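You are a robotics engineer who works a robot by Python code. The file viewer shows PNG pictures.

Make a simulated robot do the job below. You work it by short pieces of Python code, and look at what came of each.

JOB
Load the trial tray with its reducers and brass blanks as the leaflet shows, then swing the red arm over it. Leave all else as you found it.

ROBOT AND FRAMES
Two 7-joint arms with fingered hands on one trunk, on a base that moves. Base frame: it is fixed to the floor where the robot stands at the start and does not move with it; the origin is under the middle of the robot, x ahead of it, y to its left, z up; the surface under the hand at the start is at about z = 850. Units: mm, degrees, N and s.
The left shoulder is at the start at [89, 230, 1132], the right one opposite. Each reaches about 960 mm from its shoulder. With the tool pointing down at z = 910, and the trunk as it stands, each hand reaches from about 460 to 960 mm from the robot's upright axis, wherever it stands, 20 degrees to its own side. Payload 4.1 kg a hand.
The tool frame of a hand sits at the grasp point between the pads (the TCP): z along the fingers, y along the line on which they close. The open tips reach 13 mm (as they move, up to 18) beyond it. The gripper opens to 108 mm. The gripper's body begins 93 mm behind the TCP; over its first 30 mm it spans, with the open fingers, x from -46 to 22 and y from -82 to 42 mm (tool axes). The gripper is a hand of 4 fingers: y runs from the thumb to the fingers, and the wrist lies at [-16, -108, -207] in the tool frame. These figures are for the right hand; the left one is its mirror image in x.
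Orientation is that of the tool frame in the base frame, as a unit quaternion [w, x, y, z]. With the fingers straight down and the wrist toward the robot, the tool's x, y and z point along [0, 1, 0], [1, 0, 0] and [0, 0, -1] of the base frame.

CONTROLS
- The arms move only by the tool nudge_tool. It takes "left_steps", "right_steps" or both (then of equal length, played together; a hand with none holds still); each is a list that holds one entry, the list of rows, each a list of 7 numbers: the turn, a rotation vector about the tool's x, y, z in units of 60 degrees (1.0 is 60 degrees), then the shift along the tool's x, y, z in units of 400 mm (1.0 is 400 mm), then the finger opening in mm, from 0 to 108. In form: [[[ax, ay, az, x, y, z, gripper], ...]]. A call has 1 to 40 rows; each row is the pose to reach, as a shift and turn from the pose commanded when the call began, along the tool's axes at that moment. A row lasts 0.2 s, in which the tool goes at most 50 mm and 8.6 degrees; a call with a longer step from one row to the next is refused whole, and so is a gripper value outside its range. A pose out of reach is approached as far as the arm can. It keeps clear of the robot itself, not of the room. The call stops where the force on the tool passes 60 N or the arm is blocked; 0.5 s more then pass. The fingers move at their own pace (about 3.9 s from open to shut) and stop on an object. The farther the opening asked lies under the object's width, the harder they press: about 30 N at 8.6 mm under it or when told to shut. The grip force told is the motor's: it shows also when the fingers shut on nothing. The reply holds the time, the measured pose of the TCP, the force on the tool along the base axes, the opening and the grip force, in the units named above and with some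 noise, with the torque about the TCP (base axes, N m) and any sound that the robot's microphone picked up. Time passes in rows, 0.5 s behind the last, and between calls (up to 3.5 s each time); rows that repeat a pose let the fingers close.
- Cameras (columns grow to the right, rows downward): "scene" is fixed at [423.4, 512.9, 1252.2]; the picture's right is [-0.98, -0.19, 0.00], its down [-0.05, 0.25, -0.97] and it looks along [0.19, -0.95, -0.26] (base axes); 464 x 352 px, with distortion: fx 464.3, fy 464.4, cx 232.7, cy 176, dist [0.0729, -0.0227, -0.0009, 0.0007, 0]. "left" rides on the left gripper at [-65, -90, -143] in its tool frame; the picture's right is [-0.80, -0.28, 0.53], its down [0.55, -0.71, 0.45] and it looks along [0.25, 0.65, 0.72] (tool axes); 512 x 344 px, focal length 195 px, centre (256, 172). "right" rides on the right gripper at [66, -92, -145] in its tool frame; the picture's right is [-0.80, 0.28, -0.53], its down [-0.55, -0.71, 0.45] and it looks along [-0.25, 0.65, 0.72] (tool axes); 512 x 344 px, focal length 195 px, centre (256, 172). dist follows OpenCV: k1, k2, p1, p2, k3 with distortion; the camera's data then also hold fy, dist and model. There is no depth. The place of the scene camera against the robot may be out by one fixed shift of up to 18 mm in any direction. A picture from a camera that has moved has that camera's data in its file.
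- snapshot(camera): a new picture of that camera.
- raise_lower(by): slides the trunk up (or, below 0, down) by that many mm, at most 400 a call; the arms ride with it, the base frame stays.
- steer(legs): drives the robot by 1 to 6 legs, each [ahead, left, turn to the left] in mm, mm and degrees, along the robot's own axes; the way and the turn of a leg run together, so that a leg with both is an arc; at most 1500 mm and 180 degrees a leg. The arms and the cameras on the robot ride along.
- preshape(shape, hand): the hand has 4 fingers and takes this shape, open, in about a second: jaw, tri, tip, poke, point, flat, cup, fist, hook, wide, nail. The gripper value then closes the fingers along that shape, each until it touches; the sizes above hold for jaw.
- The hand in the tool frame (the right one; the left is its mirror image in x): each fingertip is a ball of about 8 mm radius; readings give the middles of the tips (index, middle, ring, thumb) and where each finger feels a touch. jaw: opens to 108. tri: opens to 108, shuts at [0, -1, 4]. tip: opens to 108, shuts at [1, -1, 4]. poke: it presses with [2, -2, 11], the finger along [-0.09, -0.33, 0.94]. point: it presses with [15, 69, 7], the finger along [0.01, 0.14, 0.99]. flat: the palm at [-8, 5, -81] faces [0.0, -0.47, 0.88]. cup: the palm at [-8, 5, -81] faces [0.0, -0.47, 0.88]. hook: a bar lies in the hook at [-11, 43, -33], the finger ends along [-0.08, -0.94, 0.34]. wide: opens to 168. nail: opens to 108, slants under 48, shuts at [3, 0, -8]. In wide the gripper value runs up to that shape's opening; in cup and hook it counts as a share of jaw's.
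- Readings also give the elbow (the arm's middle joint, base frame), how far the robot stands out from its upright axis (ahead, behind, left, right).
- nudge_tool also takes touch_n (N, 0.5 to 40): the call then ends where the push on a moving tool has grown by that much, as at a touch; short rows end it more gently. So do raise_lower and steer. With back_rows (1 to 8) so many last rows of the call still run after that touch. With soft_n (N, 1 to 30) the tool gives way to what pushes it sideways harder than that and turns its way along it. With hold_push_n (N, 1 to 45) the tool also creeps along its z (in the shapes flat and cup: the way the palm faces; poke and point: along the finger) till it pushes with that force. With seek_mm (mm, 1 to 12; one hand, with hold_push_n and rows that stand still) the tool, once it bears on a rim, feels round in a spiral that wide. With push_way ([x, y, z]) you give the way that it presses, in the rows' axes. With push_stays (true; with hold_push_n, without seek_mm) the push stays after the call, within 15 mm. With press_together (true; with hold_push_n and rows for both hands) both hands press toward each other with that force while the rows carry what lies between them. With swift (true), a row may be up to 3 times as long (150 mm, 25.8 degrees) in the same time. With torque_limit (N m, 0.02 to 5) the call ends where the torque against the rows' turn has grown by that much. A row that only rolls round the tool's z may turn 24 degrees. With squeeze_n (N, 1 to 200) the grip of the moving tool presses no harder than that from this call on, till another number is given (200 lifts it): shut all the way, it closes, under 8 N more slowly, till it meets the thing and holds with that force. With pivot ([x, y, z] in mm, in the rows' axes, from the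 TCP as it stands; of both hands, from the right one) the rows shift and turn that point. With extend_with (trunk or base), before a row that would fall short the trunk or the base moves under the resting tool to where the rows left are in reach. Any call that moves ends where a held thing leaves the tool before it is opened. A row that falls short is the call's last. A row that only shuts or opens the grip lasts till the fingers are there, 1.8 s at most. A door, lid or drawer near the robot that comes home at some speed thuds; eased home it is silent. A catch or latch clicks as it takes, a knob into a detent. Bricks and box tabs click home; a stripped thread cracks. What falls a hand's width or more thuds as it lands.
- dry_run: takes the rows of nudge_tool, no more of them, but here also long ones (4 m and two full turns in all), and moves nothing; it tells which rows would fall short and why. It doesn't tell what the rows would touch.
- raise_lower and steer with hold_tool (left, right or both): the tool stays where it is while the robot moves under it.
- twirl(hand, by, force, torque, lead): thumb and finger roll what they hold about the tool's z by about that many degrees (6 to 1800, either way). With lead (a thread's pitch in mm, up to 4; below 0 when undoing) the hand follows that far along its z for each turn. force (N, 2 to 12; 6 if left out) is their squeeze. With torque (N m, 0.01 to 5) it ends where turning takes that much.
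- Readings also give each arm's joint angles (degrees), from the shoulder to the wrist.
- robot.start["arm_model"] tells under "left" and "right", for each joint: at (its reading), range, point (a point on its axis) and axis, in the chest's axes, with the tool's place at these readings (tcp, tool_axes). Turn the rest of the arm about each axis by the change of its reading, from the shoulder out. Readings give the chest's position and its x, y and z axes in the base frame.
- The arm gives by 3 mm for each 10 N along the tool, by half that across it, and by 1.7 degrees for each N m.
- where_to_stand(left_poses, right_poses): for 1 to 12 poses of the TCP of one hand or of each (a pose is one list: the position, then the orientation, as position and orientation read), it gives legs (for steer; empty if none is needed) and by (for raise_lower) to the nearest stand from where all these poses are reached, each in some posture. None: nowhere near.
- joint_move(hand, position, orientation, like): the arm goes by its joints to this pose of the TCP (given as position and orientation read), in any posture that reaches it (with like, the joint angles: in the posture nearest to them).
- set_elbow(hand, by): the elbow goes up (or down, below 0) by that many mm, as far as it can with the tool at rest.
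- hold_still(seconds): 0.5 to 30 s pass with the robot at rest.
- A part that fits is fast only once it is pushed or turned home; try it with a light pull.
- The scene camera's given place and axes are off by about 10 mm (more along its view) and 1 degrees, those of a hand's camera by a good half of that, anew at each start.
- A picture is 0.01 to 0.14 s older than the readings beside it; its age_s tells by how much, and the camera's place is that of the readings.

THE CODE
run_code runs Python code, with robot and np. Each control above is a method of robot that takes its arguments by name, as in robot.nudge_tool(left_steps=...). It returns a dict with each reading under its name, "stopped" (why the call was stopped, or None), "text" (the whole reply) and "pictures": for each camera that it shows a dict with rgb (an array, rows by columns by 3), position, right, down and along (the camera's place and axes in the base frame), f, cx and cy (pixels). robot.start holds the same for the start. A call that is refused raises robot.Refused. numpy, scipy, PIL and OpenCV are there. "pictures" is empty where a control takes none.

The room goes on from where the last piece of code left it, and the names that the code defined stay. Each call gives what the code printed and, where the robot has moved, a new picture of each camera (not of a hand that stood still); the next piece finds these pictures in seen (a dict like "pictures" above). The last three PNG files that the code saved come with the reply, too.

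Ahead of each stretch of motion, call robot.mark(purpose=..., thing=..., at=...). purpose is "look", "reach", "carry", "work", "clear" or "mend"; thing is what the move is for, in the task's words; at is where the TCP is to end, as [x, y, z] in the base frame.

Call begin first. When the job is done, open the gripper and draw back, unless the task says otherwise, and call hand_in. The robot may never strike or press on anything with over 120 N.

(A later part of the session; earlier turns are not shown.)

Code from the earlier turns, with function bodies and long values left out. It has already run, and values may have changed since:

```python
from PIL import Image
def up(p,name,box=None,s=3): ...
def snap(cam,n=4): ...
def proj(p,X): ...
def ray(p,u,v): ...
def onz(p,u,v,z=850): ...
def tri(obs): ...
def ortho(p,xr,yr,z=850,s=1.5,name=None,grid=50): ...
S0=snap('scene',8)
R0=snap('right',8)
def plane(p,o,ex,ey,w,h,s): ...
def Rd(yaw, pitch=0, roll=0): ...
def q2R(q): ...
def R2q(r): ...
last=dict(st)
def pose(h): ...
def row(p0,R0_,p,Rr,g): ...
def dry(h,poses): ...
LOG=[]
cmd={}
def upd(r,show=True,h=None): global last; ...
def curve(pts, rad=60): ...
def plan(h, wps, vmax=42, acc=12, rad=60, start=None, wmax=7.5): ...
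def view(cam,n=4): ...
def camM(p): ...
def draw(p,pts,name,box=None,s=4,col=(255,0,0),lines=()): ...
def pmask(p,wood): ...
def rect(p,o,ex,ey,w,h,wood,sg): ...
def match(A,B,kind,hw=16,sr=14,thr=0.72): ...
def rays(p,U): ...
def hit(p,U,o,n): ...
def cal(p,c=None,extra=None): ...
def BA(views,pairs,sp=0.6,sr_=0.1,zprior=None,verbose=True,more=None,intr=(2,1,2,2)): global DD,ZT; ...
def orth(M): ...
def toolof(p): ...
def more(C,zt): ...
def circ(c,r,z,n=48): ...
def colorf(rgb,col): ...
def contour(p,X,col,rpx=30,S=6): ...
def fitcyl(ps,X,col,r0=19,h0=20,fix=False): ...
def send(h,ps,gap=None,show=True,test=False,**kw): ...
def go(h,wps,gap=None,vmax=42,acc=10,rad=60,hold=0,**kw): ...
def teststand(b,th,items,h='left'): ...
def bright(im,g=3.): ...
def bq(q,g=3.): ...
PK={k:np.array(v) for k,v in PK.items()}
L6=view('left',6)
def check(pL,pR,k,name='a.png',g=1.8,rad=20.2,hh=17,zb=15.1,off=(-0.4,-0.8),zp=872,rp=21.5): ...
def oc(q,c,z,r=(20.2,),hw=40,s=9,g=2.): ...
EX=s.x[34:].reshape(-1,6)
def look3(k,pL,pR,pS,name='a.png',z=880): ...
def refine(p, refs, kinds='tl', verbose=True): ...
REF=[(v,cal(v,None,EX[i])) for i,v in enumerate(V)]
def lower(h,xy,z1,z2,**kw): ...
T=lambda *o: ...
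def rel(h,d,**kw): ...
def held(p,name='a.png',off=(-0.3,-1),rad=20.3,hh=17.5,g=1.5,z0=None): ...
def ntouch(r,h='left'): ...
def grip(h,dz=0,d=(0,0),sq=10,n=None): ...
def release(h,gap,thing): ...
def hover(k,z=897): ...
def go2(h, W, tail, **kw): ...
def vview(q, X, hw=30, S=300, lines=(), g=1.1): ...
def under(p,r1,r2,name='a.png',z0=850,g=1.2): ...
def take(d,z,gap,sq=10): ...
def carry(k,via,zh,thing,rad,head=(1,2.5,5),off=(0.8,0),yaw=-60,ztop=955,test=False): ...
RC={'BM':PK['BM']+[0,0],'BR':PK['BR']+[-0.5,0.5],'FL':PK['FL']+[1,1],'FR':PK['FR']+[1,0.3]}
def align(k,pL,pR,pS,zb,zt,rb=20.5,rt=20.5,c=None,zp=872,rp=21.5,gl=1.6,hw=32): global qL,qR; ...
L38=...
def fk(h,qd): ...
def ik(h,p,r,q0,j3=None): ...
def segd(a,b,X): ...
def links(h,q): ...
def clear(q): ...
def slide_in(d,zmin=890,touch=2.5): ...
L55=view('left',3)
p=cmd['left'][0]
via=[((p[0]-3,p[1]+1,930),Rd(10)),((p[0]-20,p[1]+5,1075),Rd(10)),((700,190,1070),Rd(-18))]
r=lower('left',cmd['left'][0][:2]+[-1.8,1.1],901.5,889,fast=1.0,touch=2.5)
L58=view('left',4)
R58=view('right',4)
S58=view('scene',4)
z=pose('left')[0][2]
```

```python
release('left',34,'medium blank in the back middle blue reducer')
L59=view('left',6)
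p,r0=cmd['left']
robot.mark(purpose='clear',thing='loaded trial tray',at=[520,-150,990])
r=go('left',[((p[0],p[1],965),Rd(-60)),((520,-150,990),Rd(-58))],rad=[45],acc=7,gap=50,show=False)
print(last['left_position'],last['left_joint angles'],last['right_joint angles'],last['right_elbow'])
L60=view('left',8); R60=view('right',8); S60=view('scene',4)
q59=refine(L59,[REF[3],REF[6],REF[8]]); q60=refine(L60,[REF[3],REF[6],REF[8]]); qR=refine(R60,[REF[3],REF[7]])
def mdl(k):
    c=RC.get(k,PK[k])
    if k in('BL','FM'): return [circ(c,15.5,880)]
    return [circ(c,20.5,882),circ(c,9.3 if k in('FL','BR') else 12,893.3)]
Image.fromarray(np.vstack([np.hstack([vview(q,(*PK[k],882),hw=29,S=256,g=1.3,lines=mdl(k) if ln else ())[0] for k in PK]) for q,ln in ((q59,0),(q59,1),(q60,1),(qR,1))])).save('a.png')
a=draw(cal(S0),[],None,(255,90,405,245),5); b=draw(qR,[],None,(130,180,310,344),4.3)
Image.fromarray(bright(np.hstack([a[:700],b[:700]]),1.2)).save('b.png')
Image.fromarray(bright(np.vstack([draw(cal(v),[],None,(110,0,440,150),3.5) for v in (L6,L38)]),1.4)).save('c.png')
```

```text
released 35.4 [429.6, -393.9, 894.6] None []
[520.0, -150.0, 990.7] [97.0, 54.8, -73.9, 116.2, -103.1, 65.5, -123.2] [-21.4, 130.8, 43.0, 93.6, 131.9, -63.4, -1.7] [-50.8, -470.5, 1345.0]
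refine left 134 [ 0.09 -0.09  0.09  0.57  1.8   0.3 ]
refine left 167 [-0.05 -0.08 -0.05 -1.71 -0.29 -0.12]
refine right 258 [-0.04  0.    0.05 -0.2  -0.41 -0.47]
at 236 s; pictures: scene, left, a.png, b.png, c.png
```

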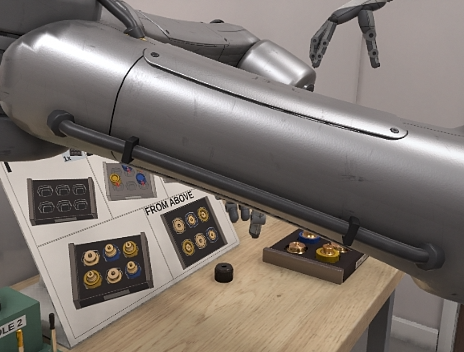

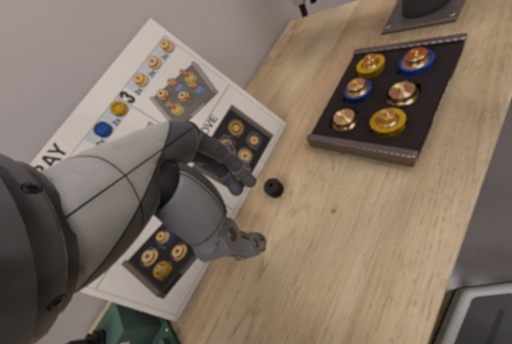

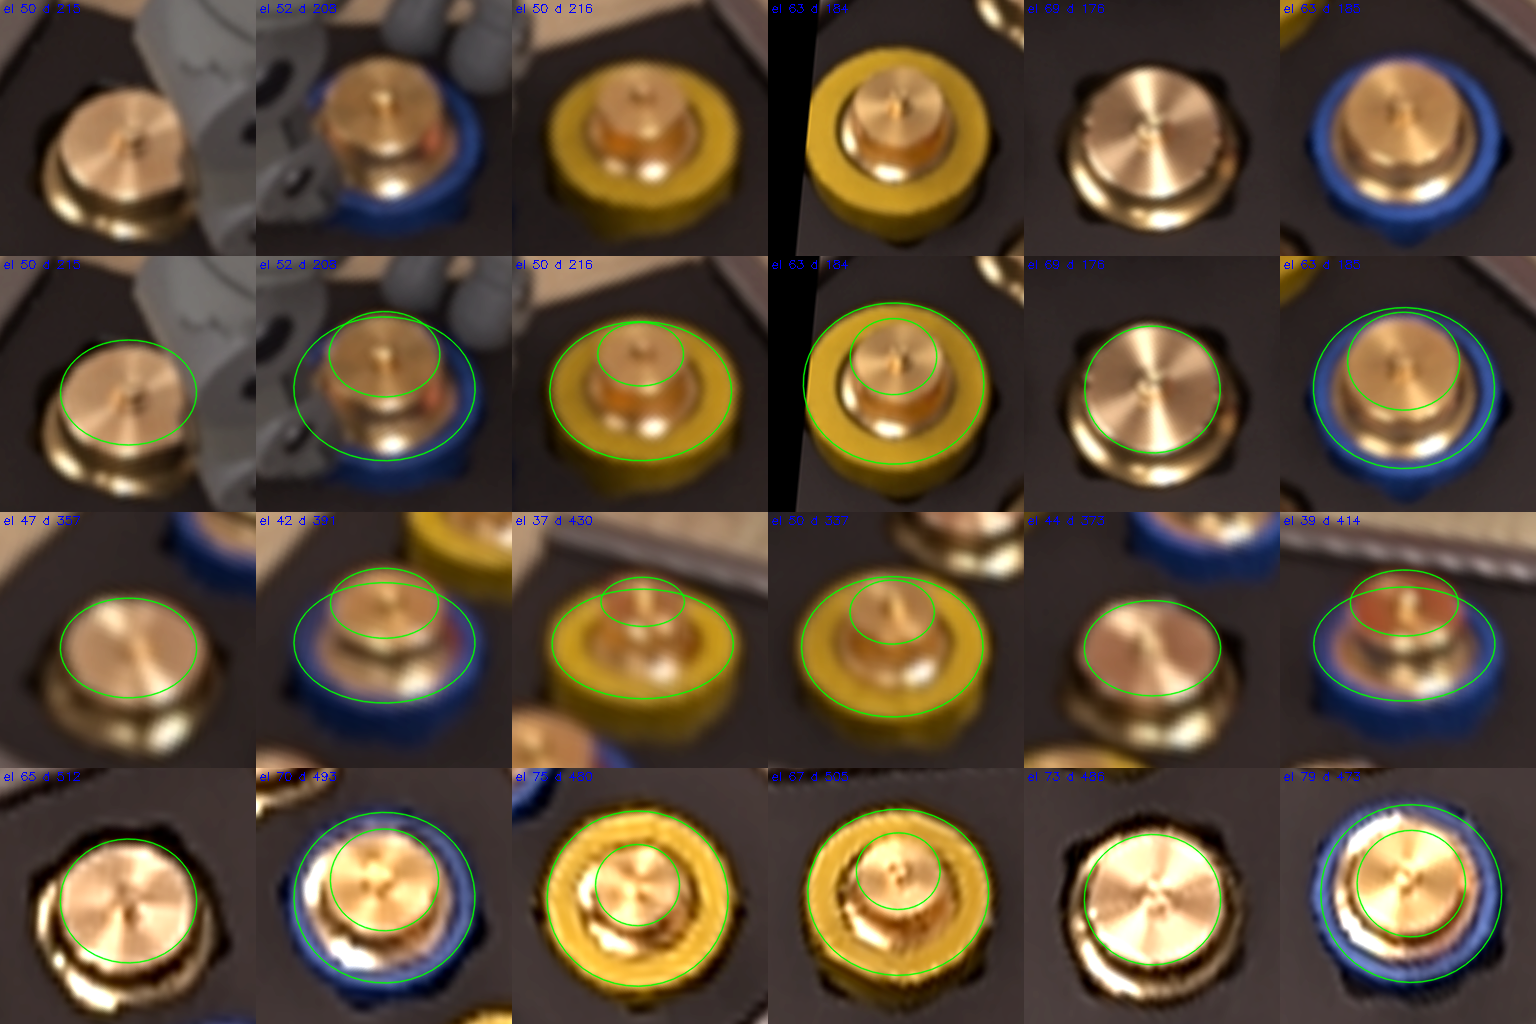

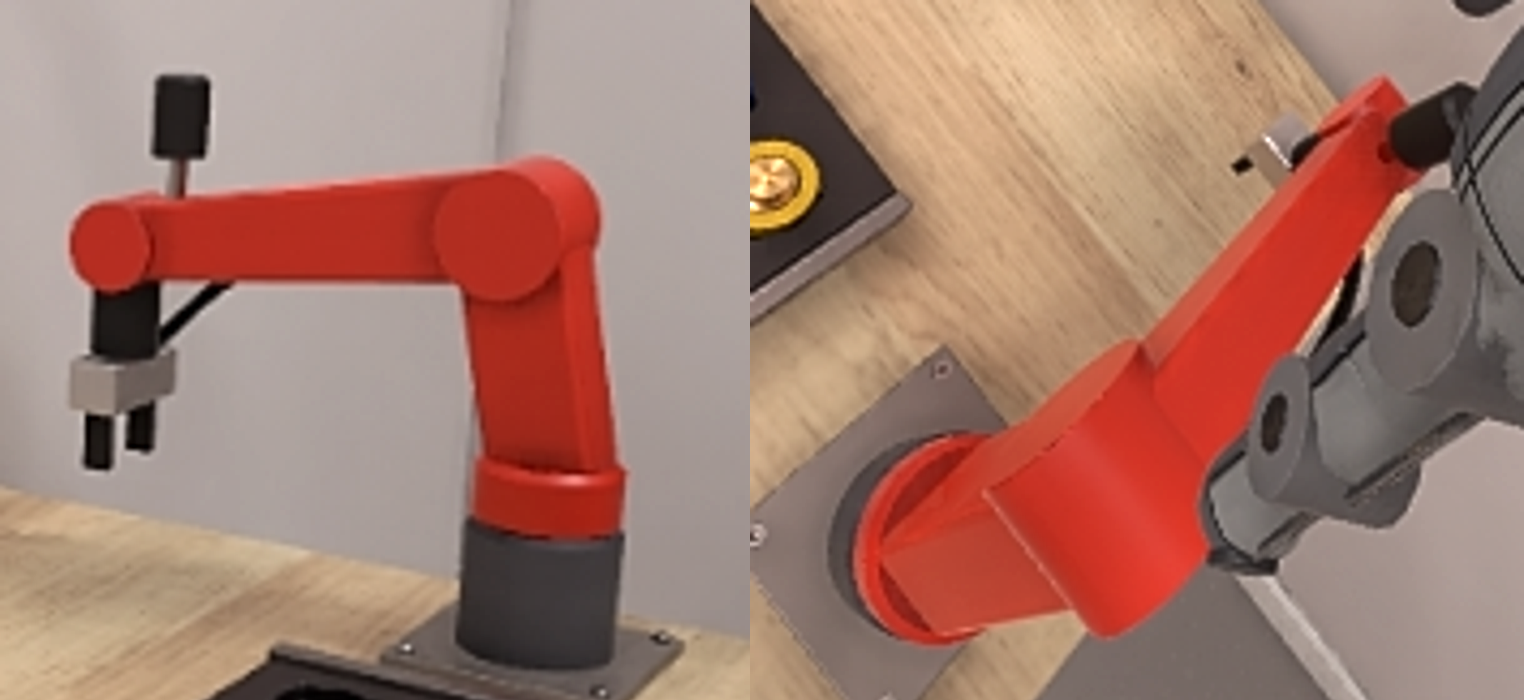

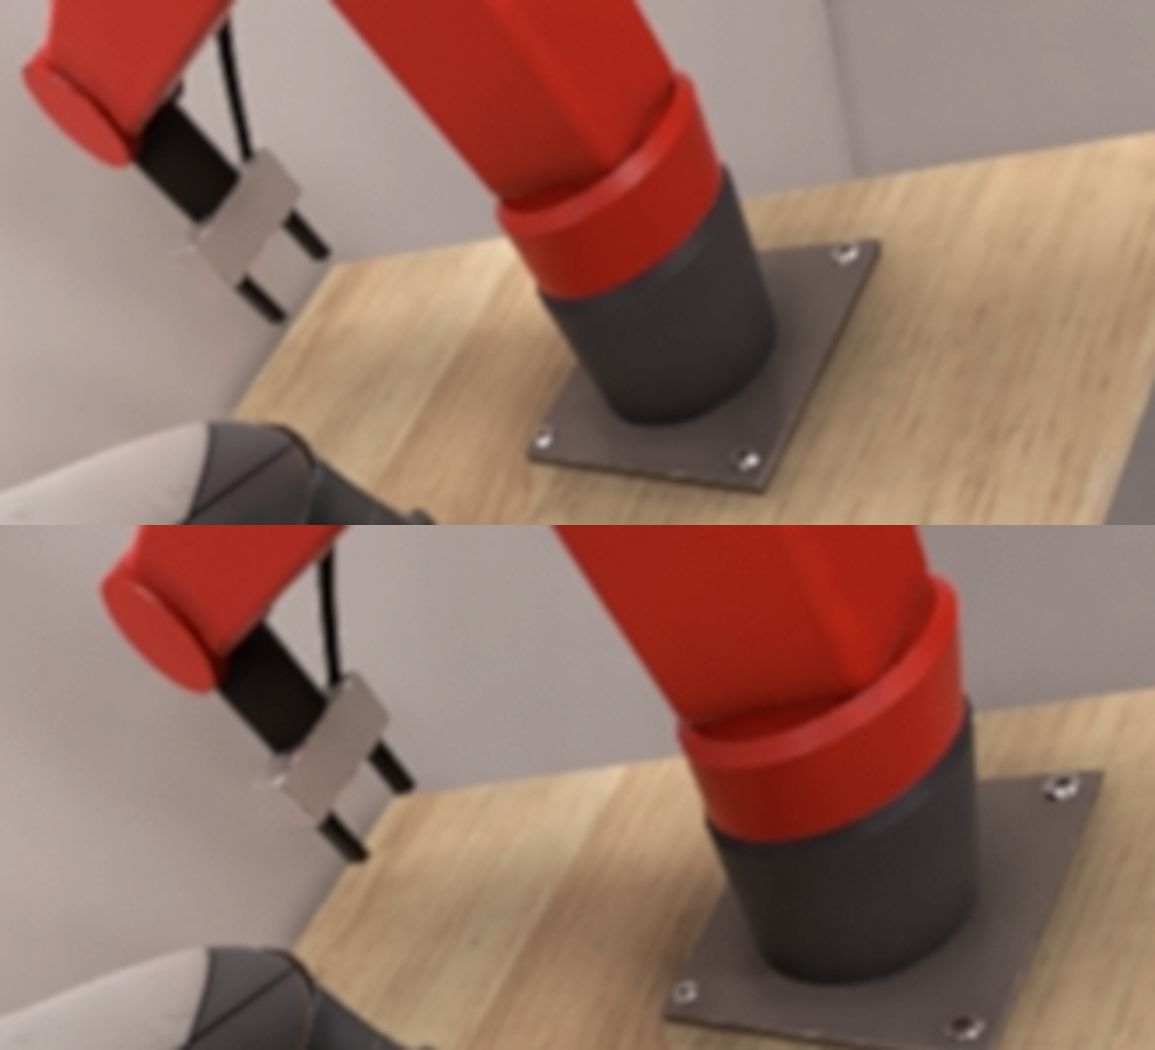

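```python
qs=cal(S0,None,EX[4]); q6=cal(L6,None,EX[8]); q38=cal(L38); qr0=cal(R0,None,EX[3])
Sx=lambda u,v:(qs,255+(u+.5)/5-.5,90+(v+.5)/5-.5); Rx=lambda u,v:(qR,130+(u-750+.5)/4.3-.5,180+(v+.5)/4.3-.5)
A6=lambda u,v:(q6,110+(u+.5)/3.5-.5,(v+.5)/3.5-.5); A38=lambda u,v:(q38,110+(u+.5)/3.5-.5,(v-525+.5)/3.5-.5)
s1=tri([Sx(406,649),Rx(941,370),A6(544,438),A38(685,991)]); s2=tri([Sx(599,691),Rx(756,535),A6(746,459),A38(963,1026)]); s3=tri([Sx(660,637),A6(845,252),A38(1060,787)])
print(s1,s2,s3,sep='\n'); PV=(s1[0]+s3[0])/2; print('pivot',PV)
j1=tri([Sx(98,468),Rx(1237,168),A6(281,319),A38(362,858)]); j2=tri([Sx(139,450),A6(324,256),A38(407,787)]); print(j1,j2,sep='\n')
J=(j1[0]+j2[0])/2; a0=np.degrees(np.arctan2(*(J-PV)[1::-1])); print('jaws',J,np.linalg.norm((J-PV)[:2]),a0)
TC=np.mean(list(PK.values()),0); print('tray',TC,np.linalg.norm(TC-PV[:2]),np.degrees(np.arctan2(*(TC-PV[:2])[::-1])))
print('stem foot',tri([Sx(175,198),Rx(1384,153)]))
nrm=np.array([-np.sin(np.radians(a0)),np.cos(np.radians(a0)),0])
for nm,u,v in(('top',183,76),('bottom',180,157),('foot',175,198),('L',153,117),('R',209,117),('hub',530,157)):
    X=hit(qs,np.array([Sx(u,v)[1:]]),PV,nrm)[0]; print(nm,X.round(1),np.linalg.norm((X-PV)[:2]).round(1))
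```

```text
(array([ 373.07728285, -563.22979318,  859.75941142]), [array([-0.5, -0.3]), array([-0., -0.]), array([ 0. , -0.6]), array([0.8, 0.8])])
(array([ 288.94985633, -528.09123492,  859.18771575]), [array([0. , 0.2]), array([0., 0.]), array([-0.8, -0.6]), array([0.8, 0.4])])
(array([ 253.41781323, -613.85127876,  858.4486335 ]), [array([-0.2,  0.1]), array([-0.3,  0. ]), array([ 0.8, -0.3])])
pivot [ 313.24754804 -588.54053597  859.10402246]
(array([ 527.31861306, -653.4125447 ,  911.01964003]), [array([0.4, 0. ]), array([ 0.3, -0.5]), array([0., 0.]), array([0.3, 0.3])])
(array([ 511.46282229, -698.22941398,  910.49527826]), [array([-0. , -0.1]), array([ 0. , -0.2]), array([0.2, 0.4])])
jaws [ 519.39071768 -675.82097934  910.75745915] 223.85906767904874 -22.947663802510245
tray [ 400.78333333 -380.7       ] 225.5220656575436 67.16073076586265
stem foot (array([ 497.53852236, -665.89500568, 1050.39606477]), [array([0., 0.]), array([ 0., -0.])])
top [ 497.1 -666.4 1111. ] 199.7
bottom [ 496.3 -666.  1071. ] 198.8
foot [ 497.6 -666.6 1050.3] 200.2
L [ 511.2 -672.4 1089.5] 215.0
R [ 482.9 -660.4 1092.1] 184.2
hub [ 334.4 -597.5 1087.6] 23.0
at 236 s; pictures: none, as the robot has not moved
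```

```python
cmd['right']=(np.array([381.2,-555.5,1216.3]),Rd(0))
KN=lambda a,z=1096:np.array([PV[0]+200*np.cos(np.radians(a)),PV[1]+200*np.sin(np.radians(a)),z])
for y0 in (-90,-75,-60,-45):
    ps=[(KN(a0,1170),Rd(y0)),(KN(a0),Rd(y0))]+[(KN(a0+d),Rd(y0+d)) for d in range(10,95,10)]+[(KN(a0+90,1200),Rd(y0+90))]
    print(y0,end=' '); send('right',ps,test=True)
    q=np.array(last['right_joint angles'])
    for i in (0,1,5,10): q=ik('right',*ps[i],q,55); print('   ',q.round(),fk('right',q)[0][3].round())
```

```text
-90 12 right hand would fall short: row 1, 2, 3, 4 (row 1: joint 1, 2 at its end (1 is at the shoulder); short by 26.0 mm and 14.0 degrees; another posture of the arm reaches the last pose; with extend_with the robot looks for a place from which the rows are in reach)
right fingertips at the last pose, as now bent (base frame): [[452.0, -393.0, 1198.0], [453.0, -412.0, 1198.0], [453.0, -430.0, 1202.0], [330.0, -409.0, 1200.0]]
    [-55. 159.  55.  63.  98. -82.  84.] [ 165. -432. 1330.]
    [-59. 155.  55.  73.  94. -77.  93.] [ 154. -453. 1312.]
    [-48. 146.  55. 103.  89. -61.  79.] [  81. -463. 1341.]
    [-34. 125.  55. 129. 103. -50.  36.] [ -53. -494. 1311.]
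-75 12 right hand would fall short: row 1, 2 (row 1: joint 1, 2 at its end (1 is at the shoulder); short by 14.0 mm and 6.0 degrees; another posture of the arm reaches the last pose; with extend_with the robot looks for a place from which the rows are in reach)
right fingertips at the last pose, as now bent (base frame): [[448.0, -378.0, 1198.0], [454.0, -396.0, 1198.0], [458.0, -414.0, 1202.0], [334.0, -425.0, 1200.0]]
    [-53. 154.  55.  69.  98. -74.  73.] [ 134. -446. 1335.]
    [-58. 151.  55.  79.  92. -69.  82.] [ 125. -466. 1314.]
    [-48. 143.  55. 103.  93. -53.  62.] [  64. -472. 1335.]
    [-34. 126.  55. 124. 119. -47.  11.] [ -49. -493. 1314.]
-60 12 every row is in reach
right fingertips at the last pose, as now bent (base frame): [[440.0, -364.0, 1198.0], [450.0, -380.0, 1198.0], [459.0, -396.0, 1202.0], [342.0, -439.0, 1200.0]]
    [-52. 150.  55.  72. 100. -66.  59.] [ 112. -456. 1336.]
    [-57. 147.  55.  81.  93. -60.  68.] [ 102. -476. 1313.]
    [-48. 141.  55. 100. 102. -46.  41.] [  56. -476. 1332.]
    [-35. 128.  55. 117. 135. -49. -16.] [ -36. -489. 1322.]
-45 12 every row is in reach
right fingertips at the last pose, as now bent (base frame): [[428.0, -353.0, 1198.0], [442.0, -366.0, 1198.0], [455.0, -378.0, 1202.0], [353.0, -450.0, 1200.0]]
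    [-51. 148.  55.  72. 107. -60.  42.] [  98. -462. 1334.]
    [-57. 145.  55.  81.  99. -53.  50.] [  87. -482. 1312.]
    [-49. 142.  55.  95. 118. -44.  14.] [  59. -475. 1332.]
    [-38. 132.  55. 109. 150. -56. -40.] [ -13. -483. 1332.]
at 236 s; pictures: scene
```

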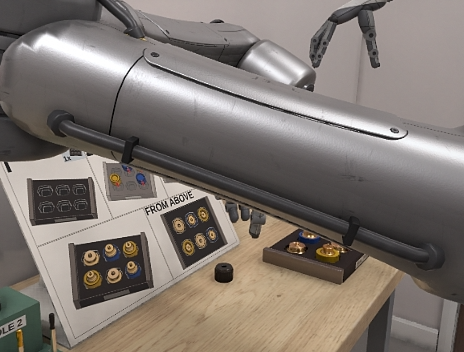

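```python
robot.mark(purpose='reach',thing="red arm's black knob",at=[float(x) for x in KN(a0)])
upd(robot.preshape(shape='tri',hand='right'),show=False)
W=[(KN(a0,1190),Rd(-55)),(KN(a0,1140),Rd(-55))]
go2('right',W,[3,5],test=True,rad=[35],acc=7)
r=go2('right',W,[3,5],gap=52,rad=[35],acc=7,vmax=35)
R61=view('right',6)
t,rr=pose('right'); k=KN(a0)
draw(bq(cal(R61),1.4),t+rr.apply(np.array(last['right_fingertips'])[[0,1,3]]),'a.png',(180,150,330,290),7,lines=[circ(k,13.5,1111),circ(k,13.5,1071)]); print(toolof(R61)[0])
```

```text
16 every row is in reach
right fingertips at the last pose, as now bent (base frame): [[539.0, -709.0, 1131.0], [524.0, -721.0, 1131.0], [470.0, -674.0, 1192.0], [456.0, -618.0, 1134.0]]
time_s: 241.3
right_position: [496.6, -664.6, 1135.6]
right_orientation: [-0.003, 0.954, 0.3, -0.001]
right_contact_force: [-0.3, -0.4, 0.0]
right_moment: [-0.01, 0.03, 0.01]
right_finger_gap: 51.8
right_grip_force: 0.1
right_shape: tri
right_fingertips: [[8.9, 33.8, 5.8], [-10.0, 34.2, 4.3], [-26.7, -8.0, -60.6], [-2.4, -33.9, 2.9]]
right_joint angles: [-57.0, 145.3, 62.1, 78.8, 94.0, -65.0, 59.6]
right_elbow: [91.1, -481.2, 1314.4]
right joints allow a turn about the tool's z of: [10.0, -50.0]
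robot x, y, heading: [47.1, 65.0, -25.9]
stopped None | err [-0.8  1.9  0.6] [ 0.29  0.21 -0.09]
[ 496.96405978 -666.02394871 1135.01790937]
at 241 s; pictures: scene, right, a.png
```

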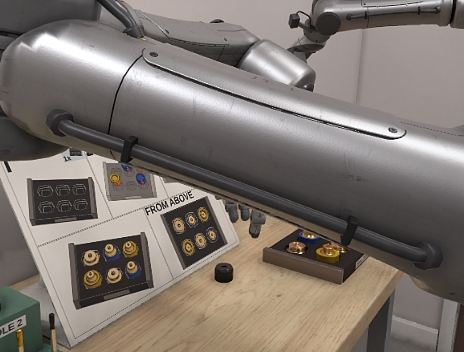

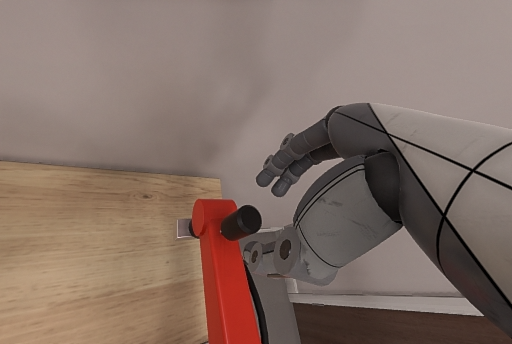

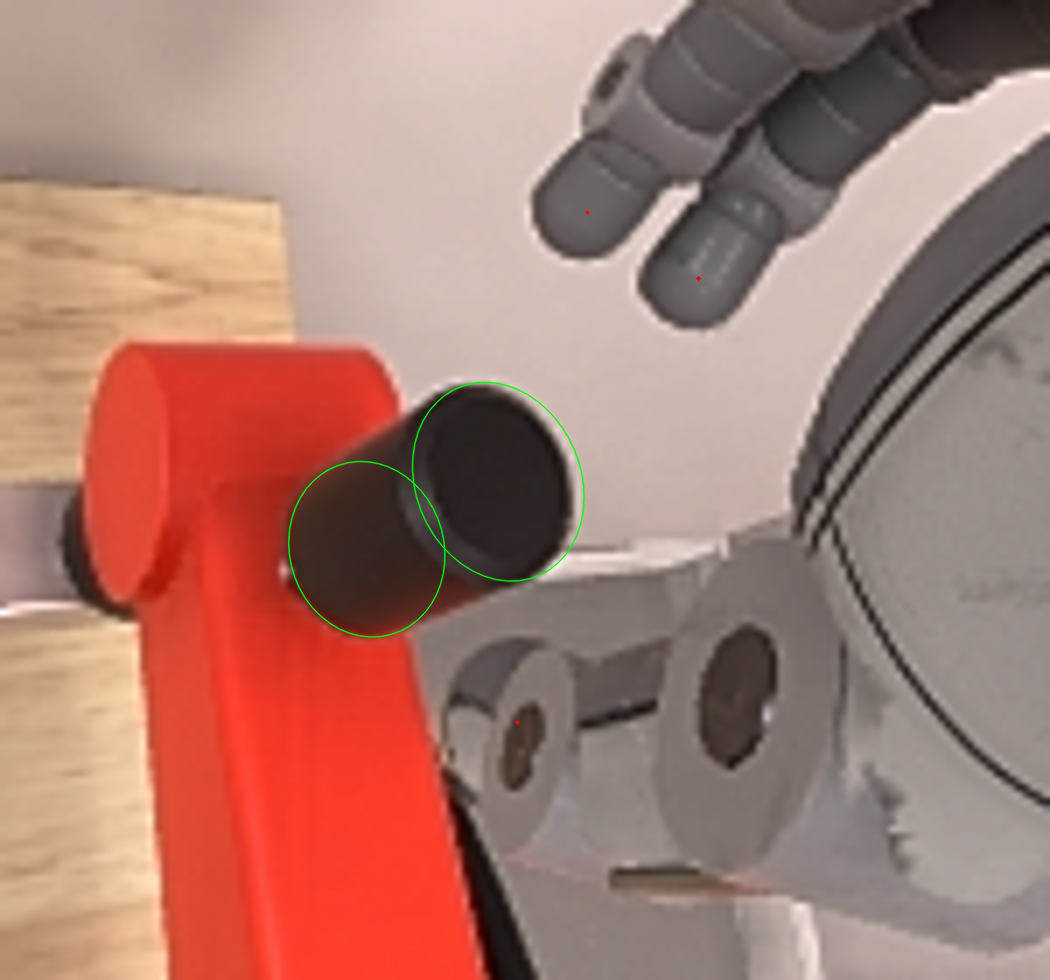

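```python
r=go('right',[(KN(a0,1098)+[0.5,-0.5,0],Rd(-55))],gap=44,vmax=12,acc=4,show=False)
r=grip('right',sq=20)
if ntouch(r,'right')>=2 and last['right_grip_force']>8:
    robot.mark(purpose='work',thing='swing the red arm over the trial tray',at=[float(x) for x in KN(a0+90,1098)])
    ds=[0.4,1.2,2.5]+list(np.linspace(5,86,28))+[87.4,88.4,89.1,89.6,90]
    r=send('right',[(KN(a0+d,1098),Rd(-55+d)) for d in ds],touch_n=15)
    R62=view('right',6); L62=view('left',6); S62=view('scene',4)
    up(R62,'a.png',s=2.5); up(L62,'b.png',(256,0,512,200),5)
```

```text
{'position': [496.2, -664.5, 1095.5], 'finger_gap': 20.4, 'grip_force': 19.9, 'fingertips': [[10.2, 17.5, 3.6], [-9.3, 18.1, 4.1], [-27.5, -7.1, -67.1], [0.1, -16.7, 2.8]], 'contact_force': [-0.3, -1.2, 0.2]} [[7.4, 14.5, 4.4], [-6.4, 13.8, 3.4], None, [-0.3, -11.6, 4.1]]
time_s: 258.4
right_position: [390.8, -403.5, 1097.9]
right_orientation: [-0.003, 0.463, 0.886, 0.002]
right_contact_force: [-0.4, -5.2, -7.9]
right_moment: [0.03, -0.03, 0.05]
right_finger_gap: 19.1
right_grip_force: 19.8
right_shape: tri
right_fingertips: [[10.3, 16.3, 4.5], [-10.2, 17.2, 4.0], [-26.6, -3.5, -70.6], [-0.5, -19.0, 3.0]]
right_touch: [[6.1, 11.6, 2.8], [-8.2, 12.1, 3.8], -, [-1.2, -13.5, 3.1]]
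right_joint angles: [-48.4, 126.3, 71.0, 115.6, 133.7, -54.7, -17.8]
right_elbow: [-32.2, -508.4, 1300.7]
right joints allow a turn about the tool's z of: [130.0, -80.0]
robot x, y, heading: [47.1, 65.0, -25.9]
stopped None | err [-0.4  0.9 -0.1] [ 0.36  0.2  -0.18]
at 258 s; pictures: scene, right, a.png, b.png
```

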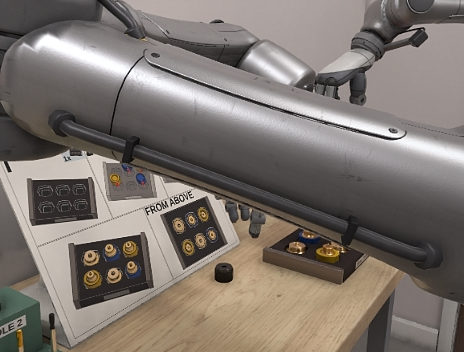

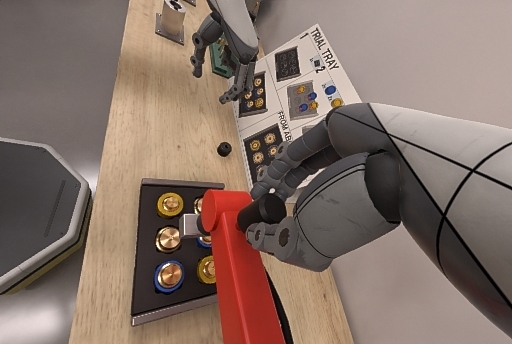

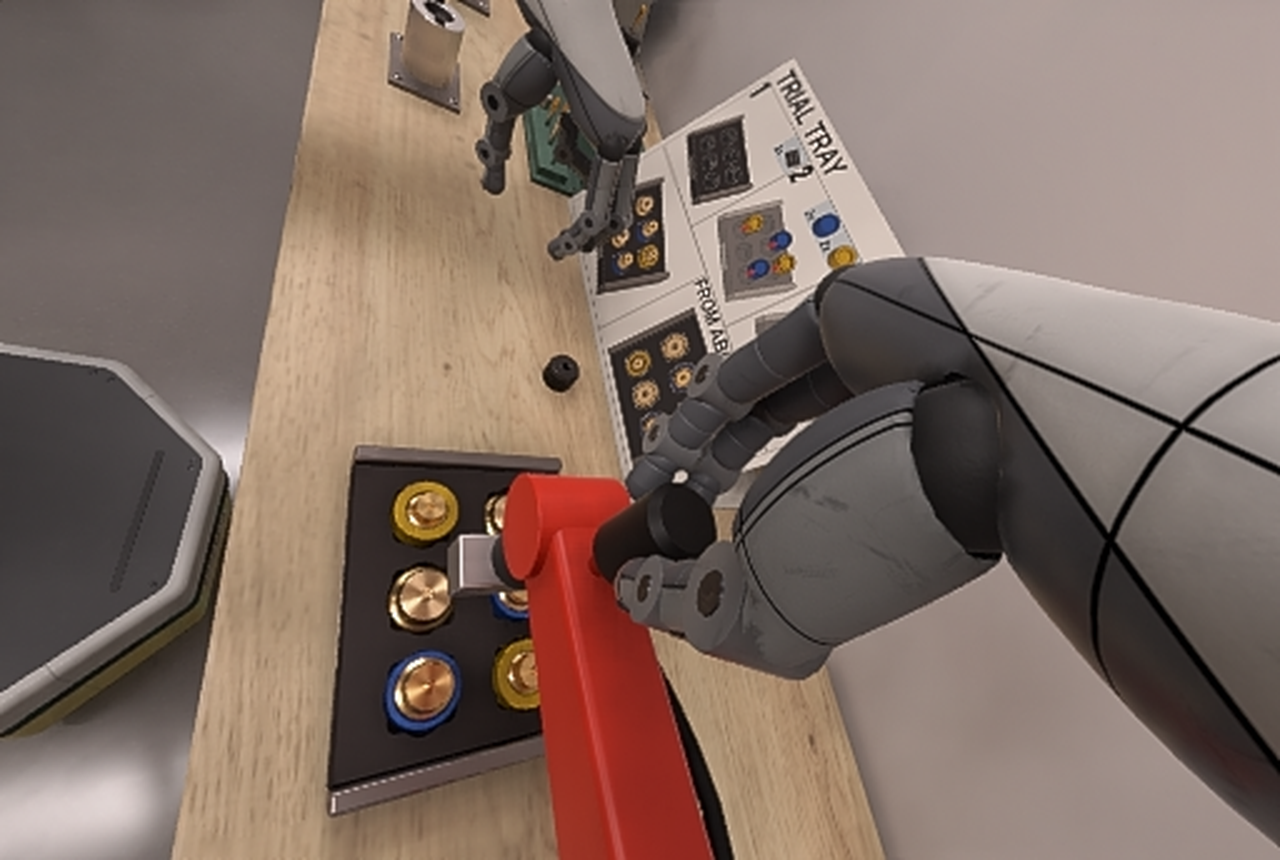

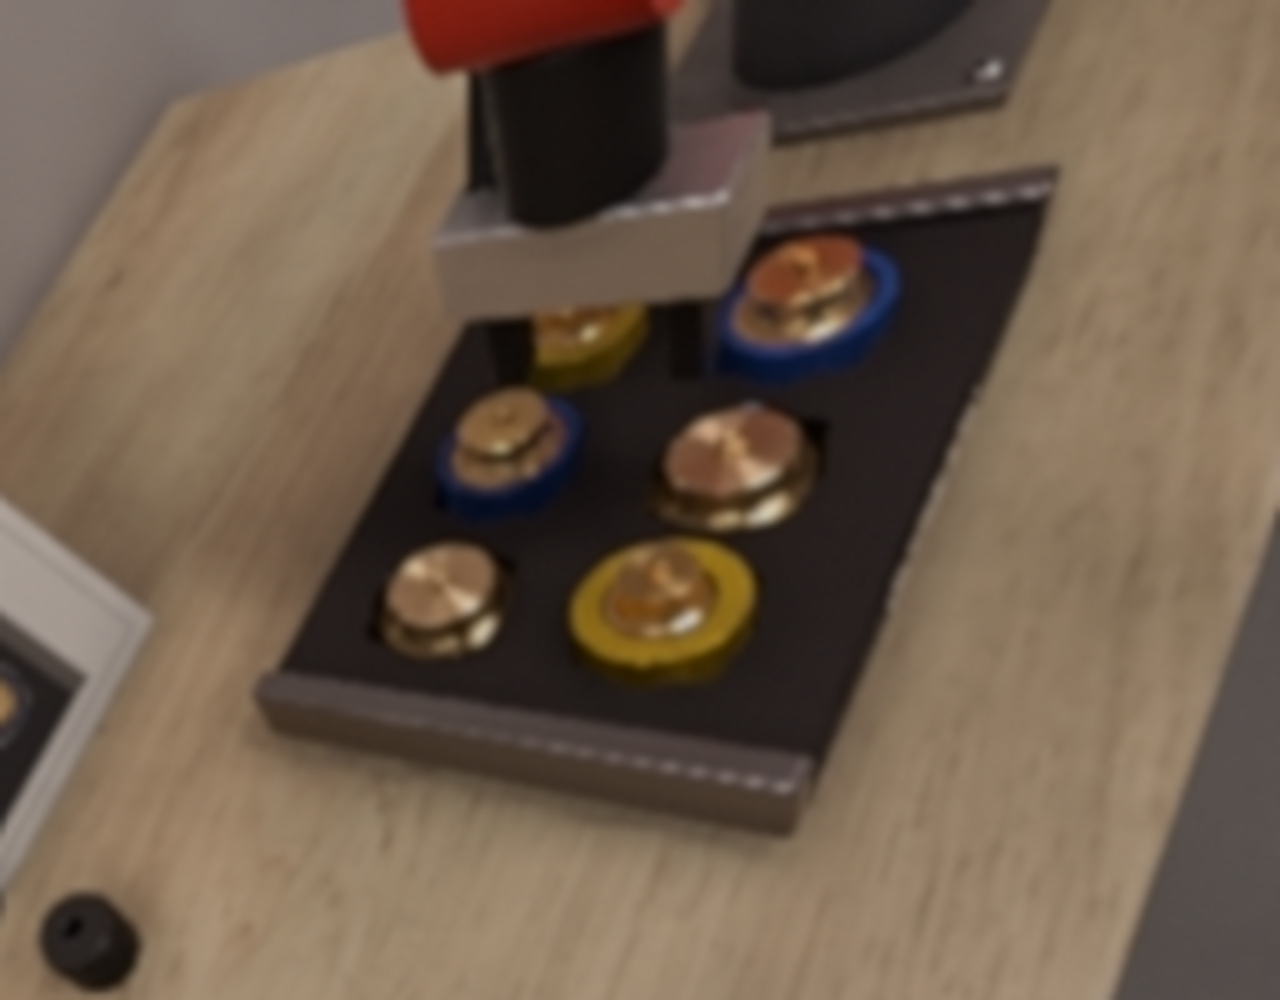

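```python
q62=refine(L62,[REF[3],REF[6],REF[8]])
Jm=(onz(q62,256+517.5/5-.5,379/5-.5,910.7)+onz(q62,256+686.5/5-.5,375/5-.5,910.7))/2; ang=np.degrees(np.arctan2(*(Jm-PV)[1::-1])); print('jaws',Jm.round(1),'tray',TC.round(1),'angle',ang.round(1))
if abs(ang-67.1)<2:
    release('right',52,"red arm's black knob")
    p,r0=cmd['right']
    robot.mark(purpose='clear',thing='red arm over the trial tray',at=[375,-480,1230])
    W=[((p[0],p[1],1190),r0),((375,-480,1230),Rd(20))]
    go('right',W,test=True,rad=[45],acc=7)
    r=go('right',W,gap=90,rad=[45],acc=7)
    R63=view('right',6); L63=view('left',6); S63=view('scene',4)
    a=draw(cal(L62),[],None,(290,0,480,180),4); b=draw(cal(L63),[],None,(290,0,480,180),4)
    Image.fromarray(bright(np.hstack([a,b]),1.4)).save('a.png'); up(R63,'b.png',s=3)
print([l['text'] for l in LOG if any(w in l['text'].lower() for w in('thud','sound','heard','click','crack'))])
```

```text
refine left 146 [ 0.1  -0.05  0.02  0.03  0.01 -0.69]
jaws [ 402.7 -378.1  910.7] tray [ 400.8 -380.7] angle 67.0
released 51.5 [391.0, -403.2, 1097.4] None []
9 every row is in reach
right fingertips at the last pose, as now bent (base frame): [[402.0, -457.0, 1228.0], [409.0, -475.0, 1228.0], [377.0, -506.0, 1291.0], [344.0, -492.0, 1229.0]]
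time_s: 263.5
right_position: [374.6, -480.5, 1232.7]
right_orientation: [-0.002, 0.574, 0.819, 0.005]
right_contact_force: [-0.4, 0.7, 0.2]
right_moment: [0.01, 0.02, 0.03]
right_finger_gap: 89.4
right_grip_force: 0.1
right_shape: tri
right_fingertips: [[9.1, 51.3, 4.0], [-9.2, 52.5, 3.7], [-26.5, -8.4, -60.3], [-6.1, -53.0, 2.7]]
right_joint angles: [-37.4, 127.0, 71.1, 96.1, 134.6, -72.8, -10.4]
right_elbow: [-41.4, -491.1, 1318.5]
right joints allow a turn about the tool's z of: [120.0, -70.0]
robot x, y, heading: [47.1, 65.0, -25.9]
stopped None | err [-0.4 -0.5  2.7] [ 0.6  -0.14 -0.05]
[]
at 263 s; pictures: scene, right, a.png, b.png
```

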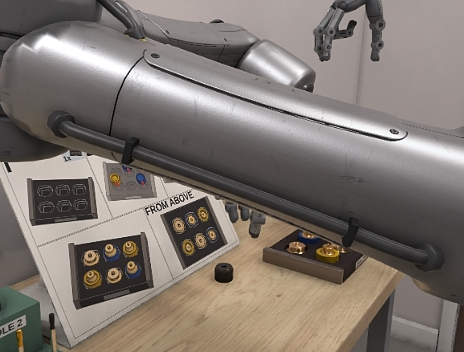

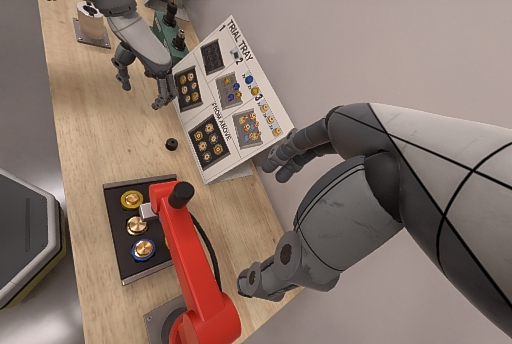

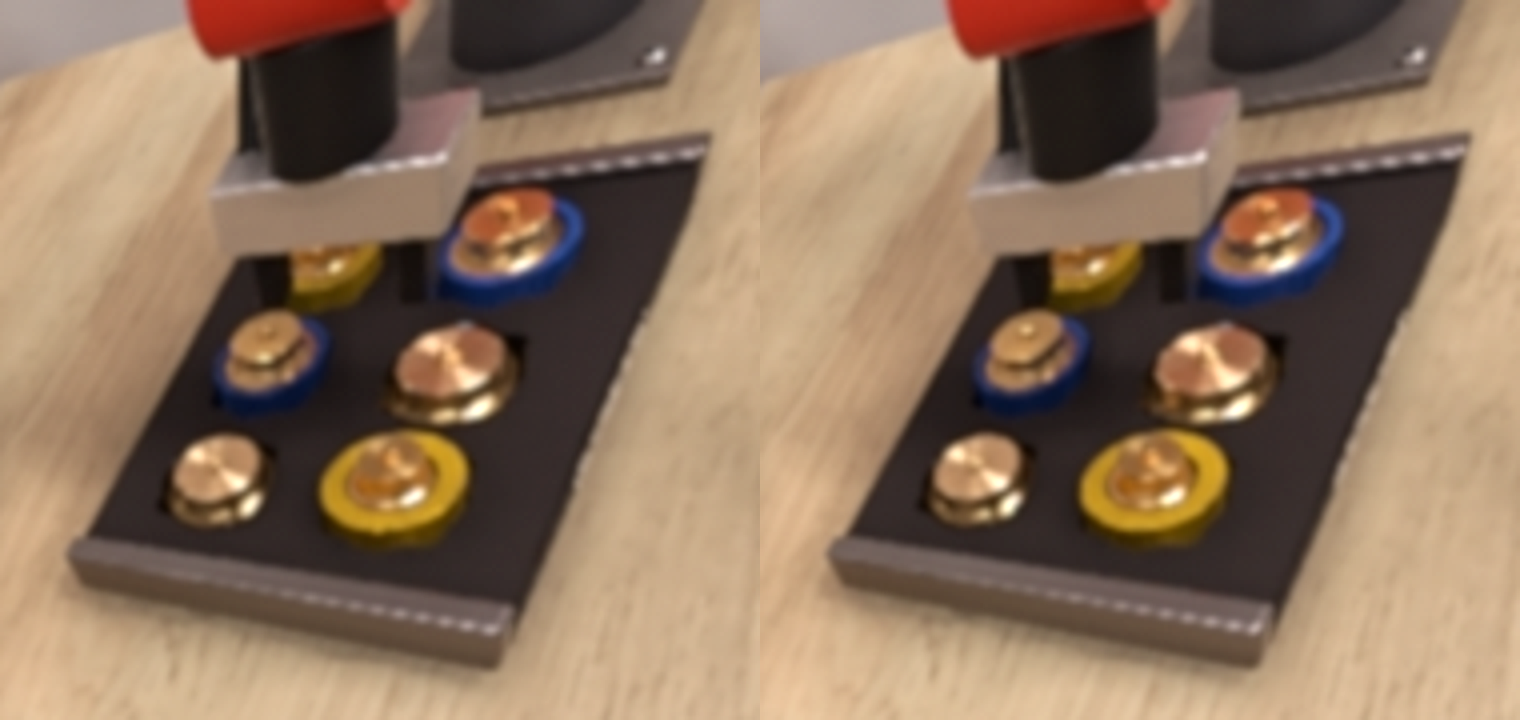

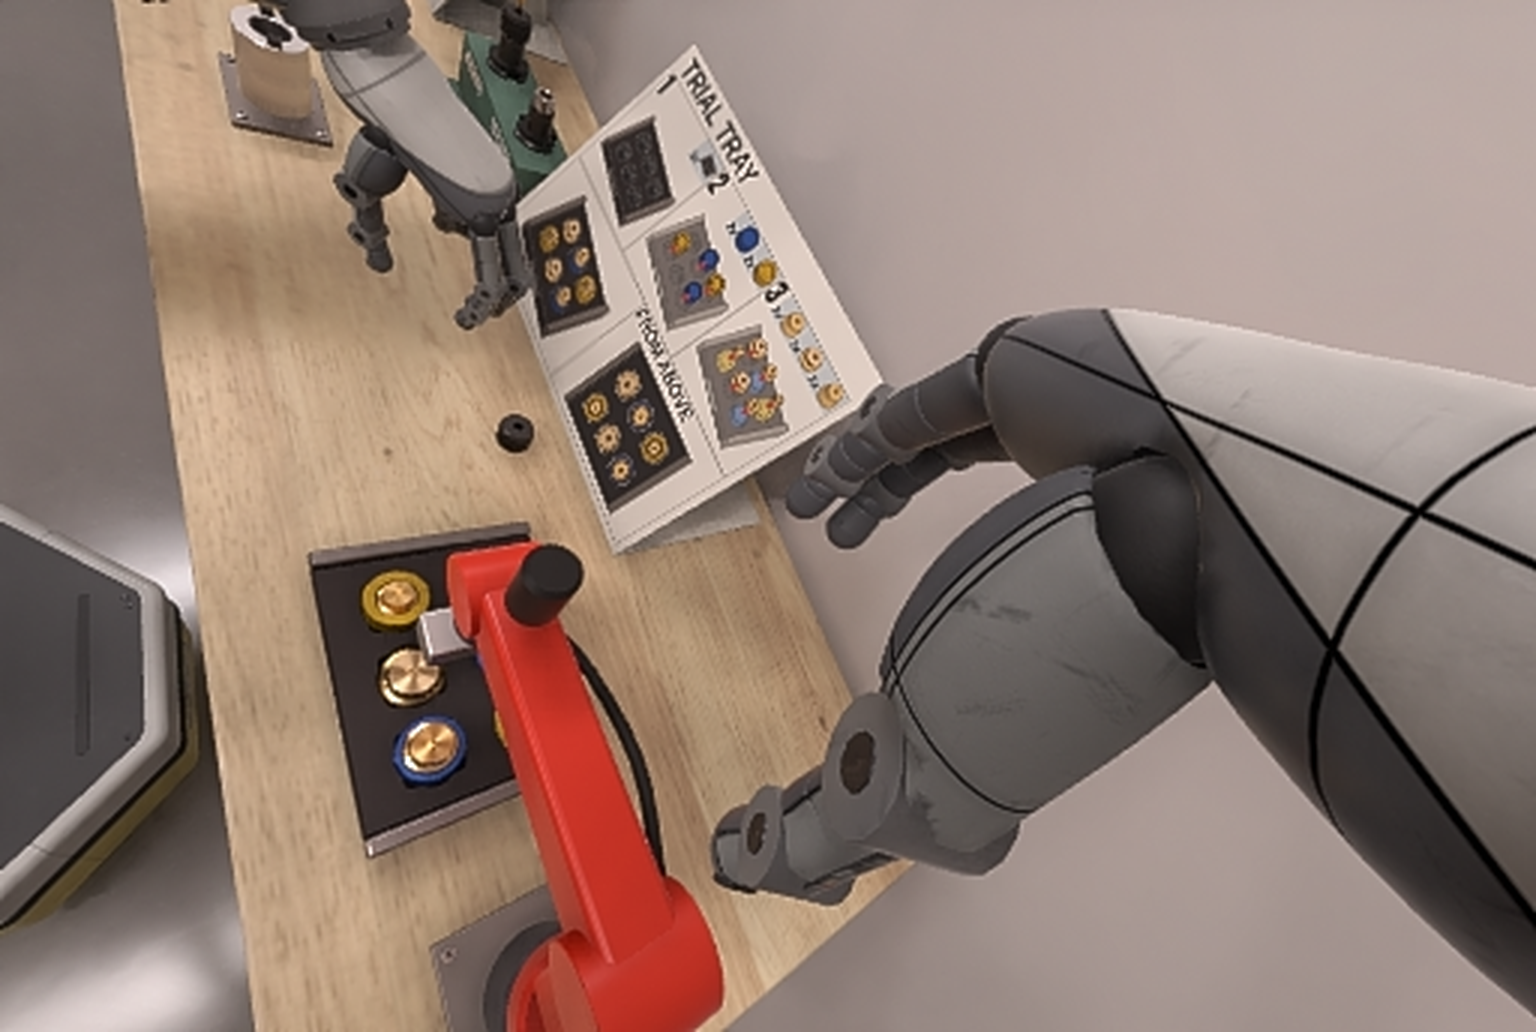

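Request:
hand_in()

```text
Handed in.
```

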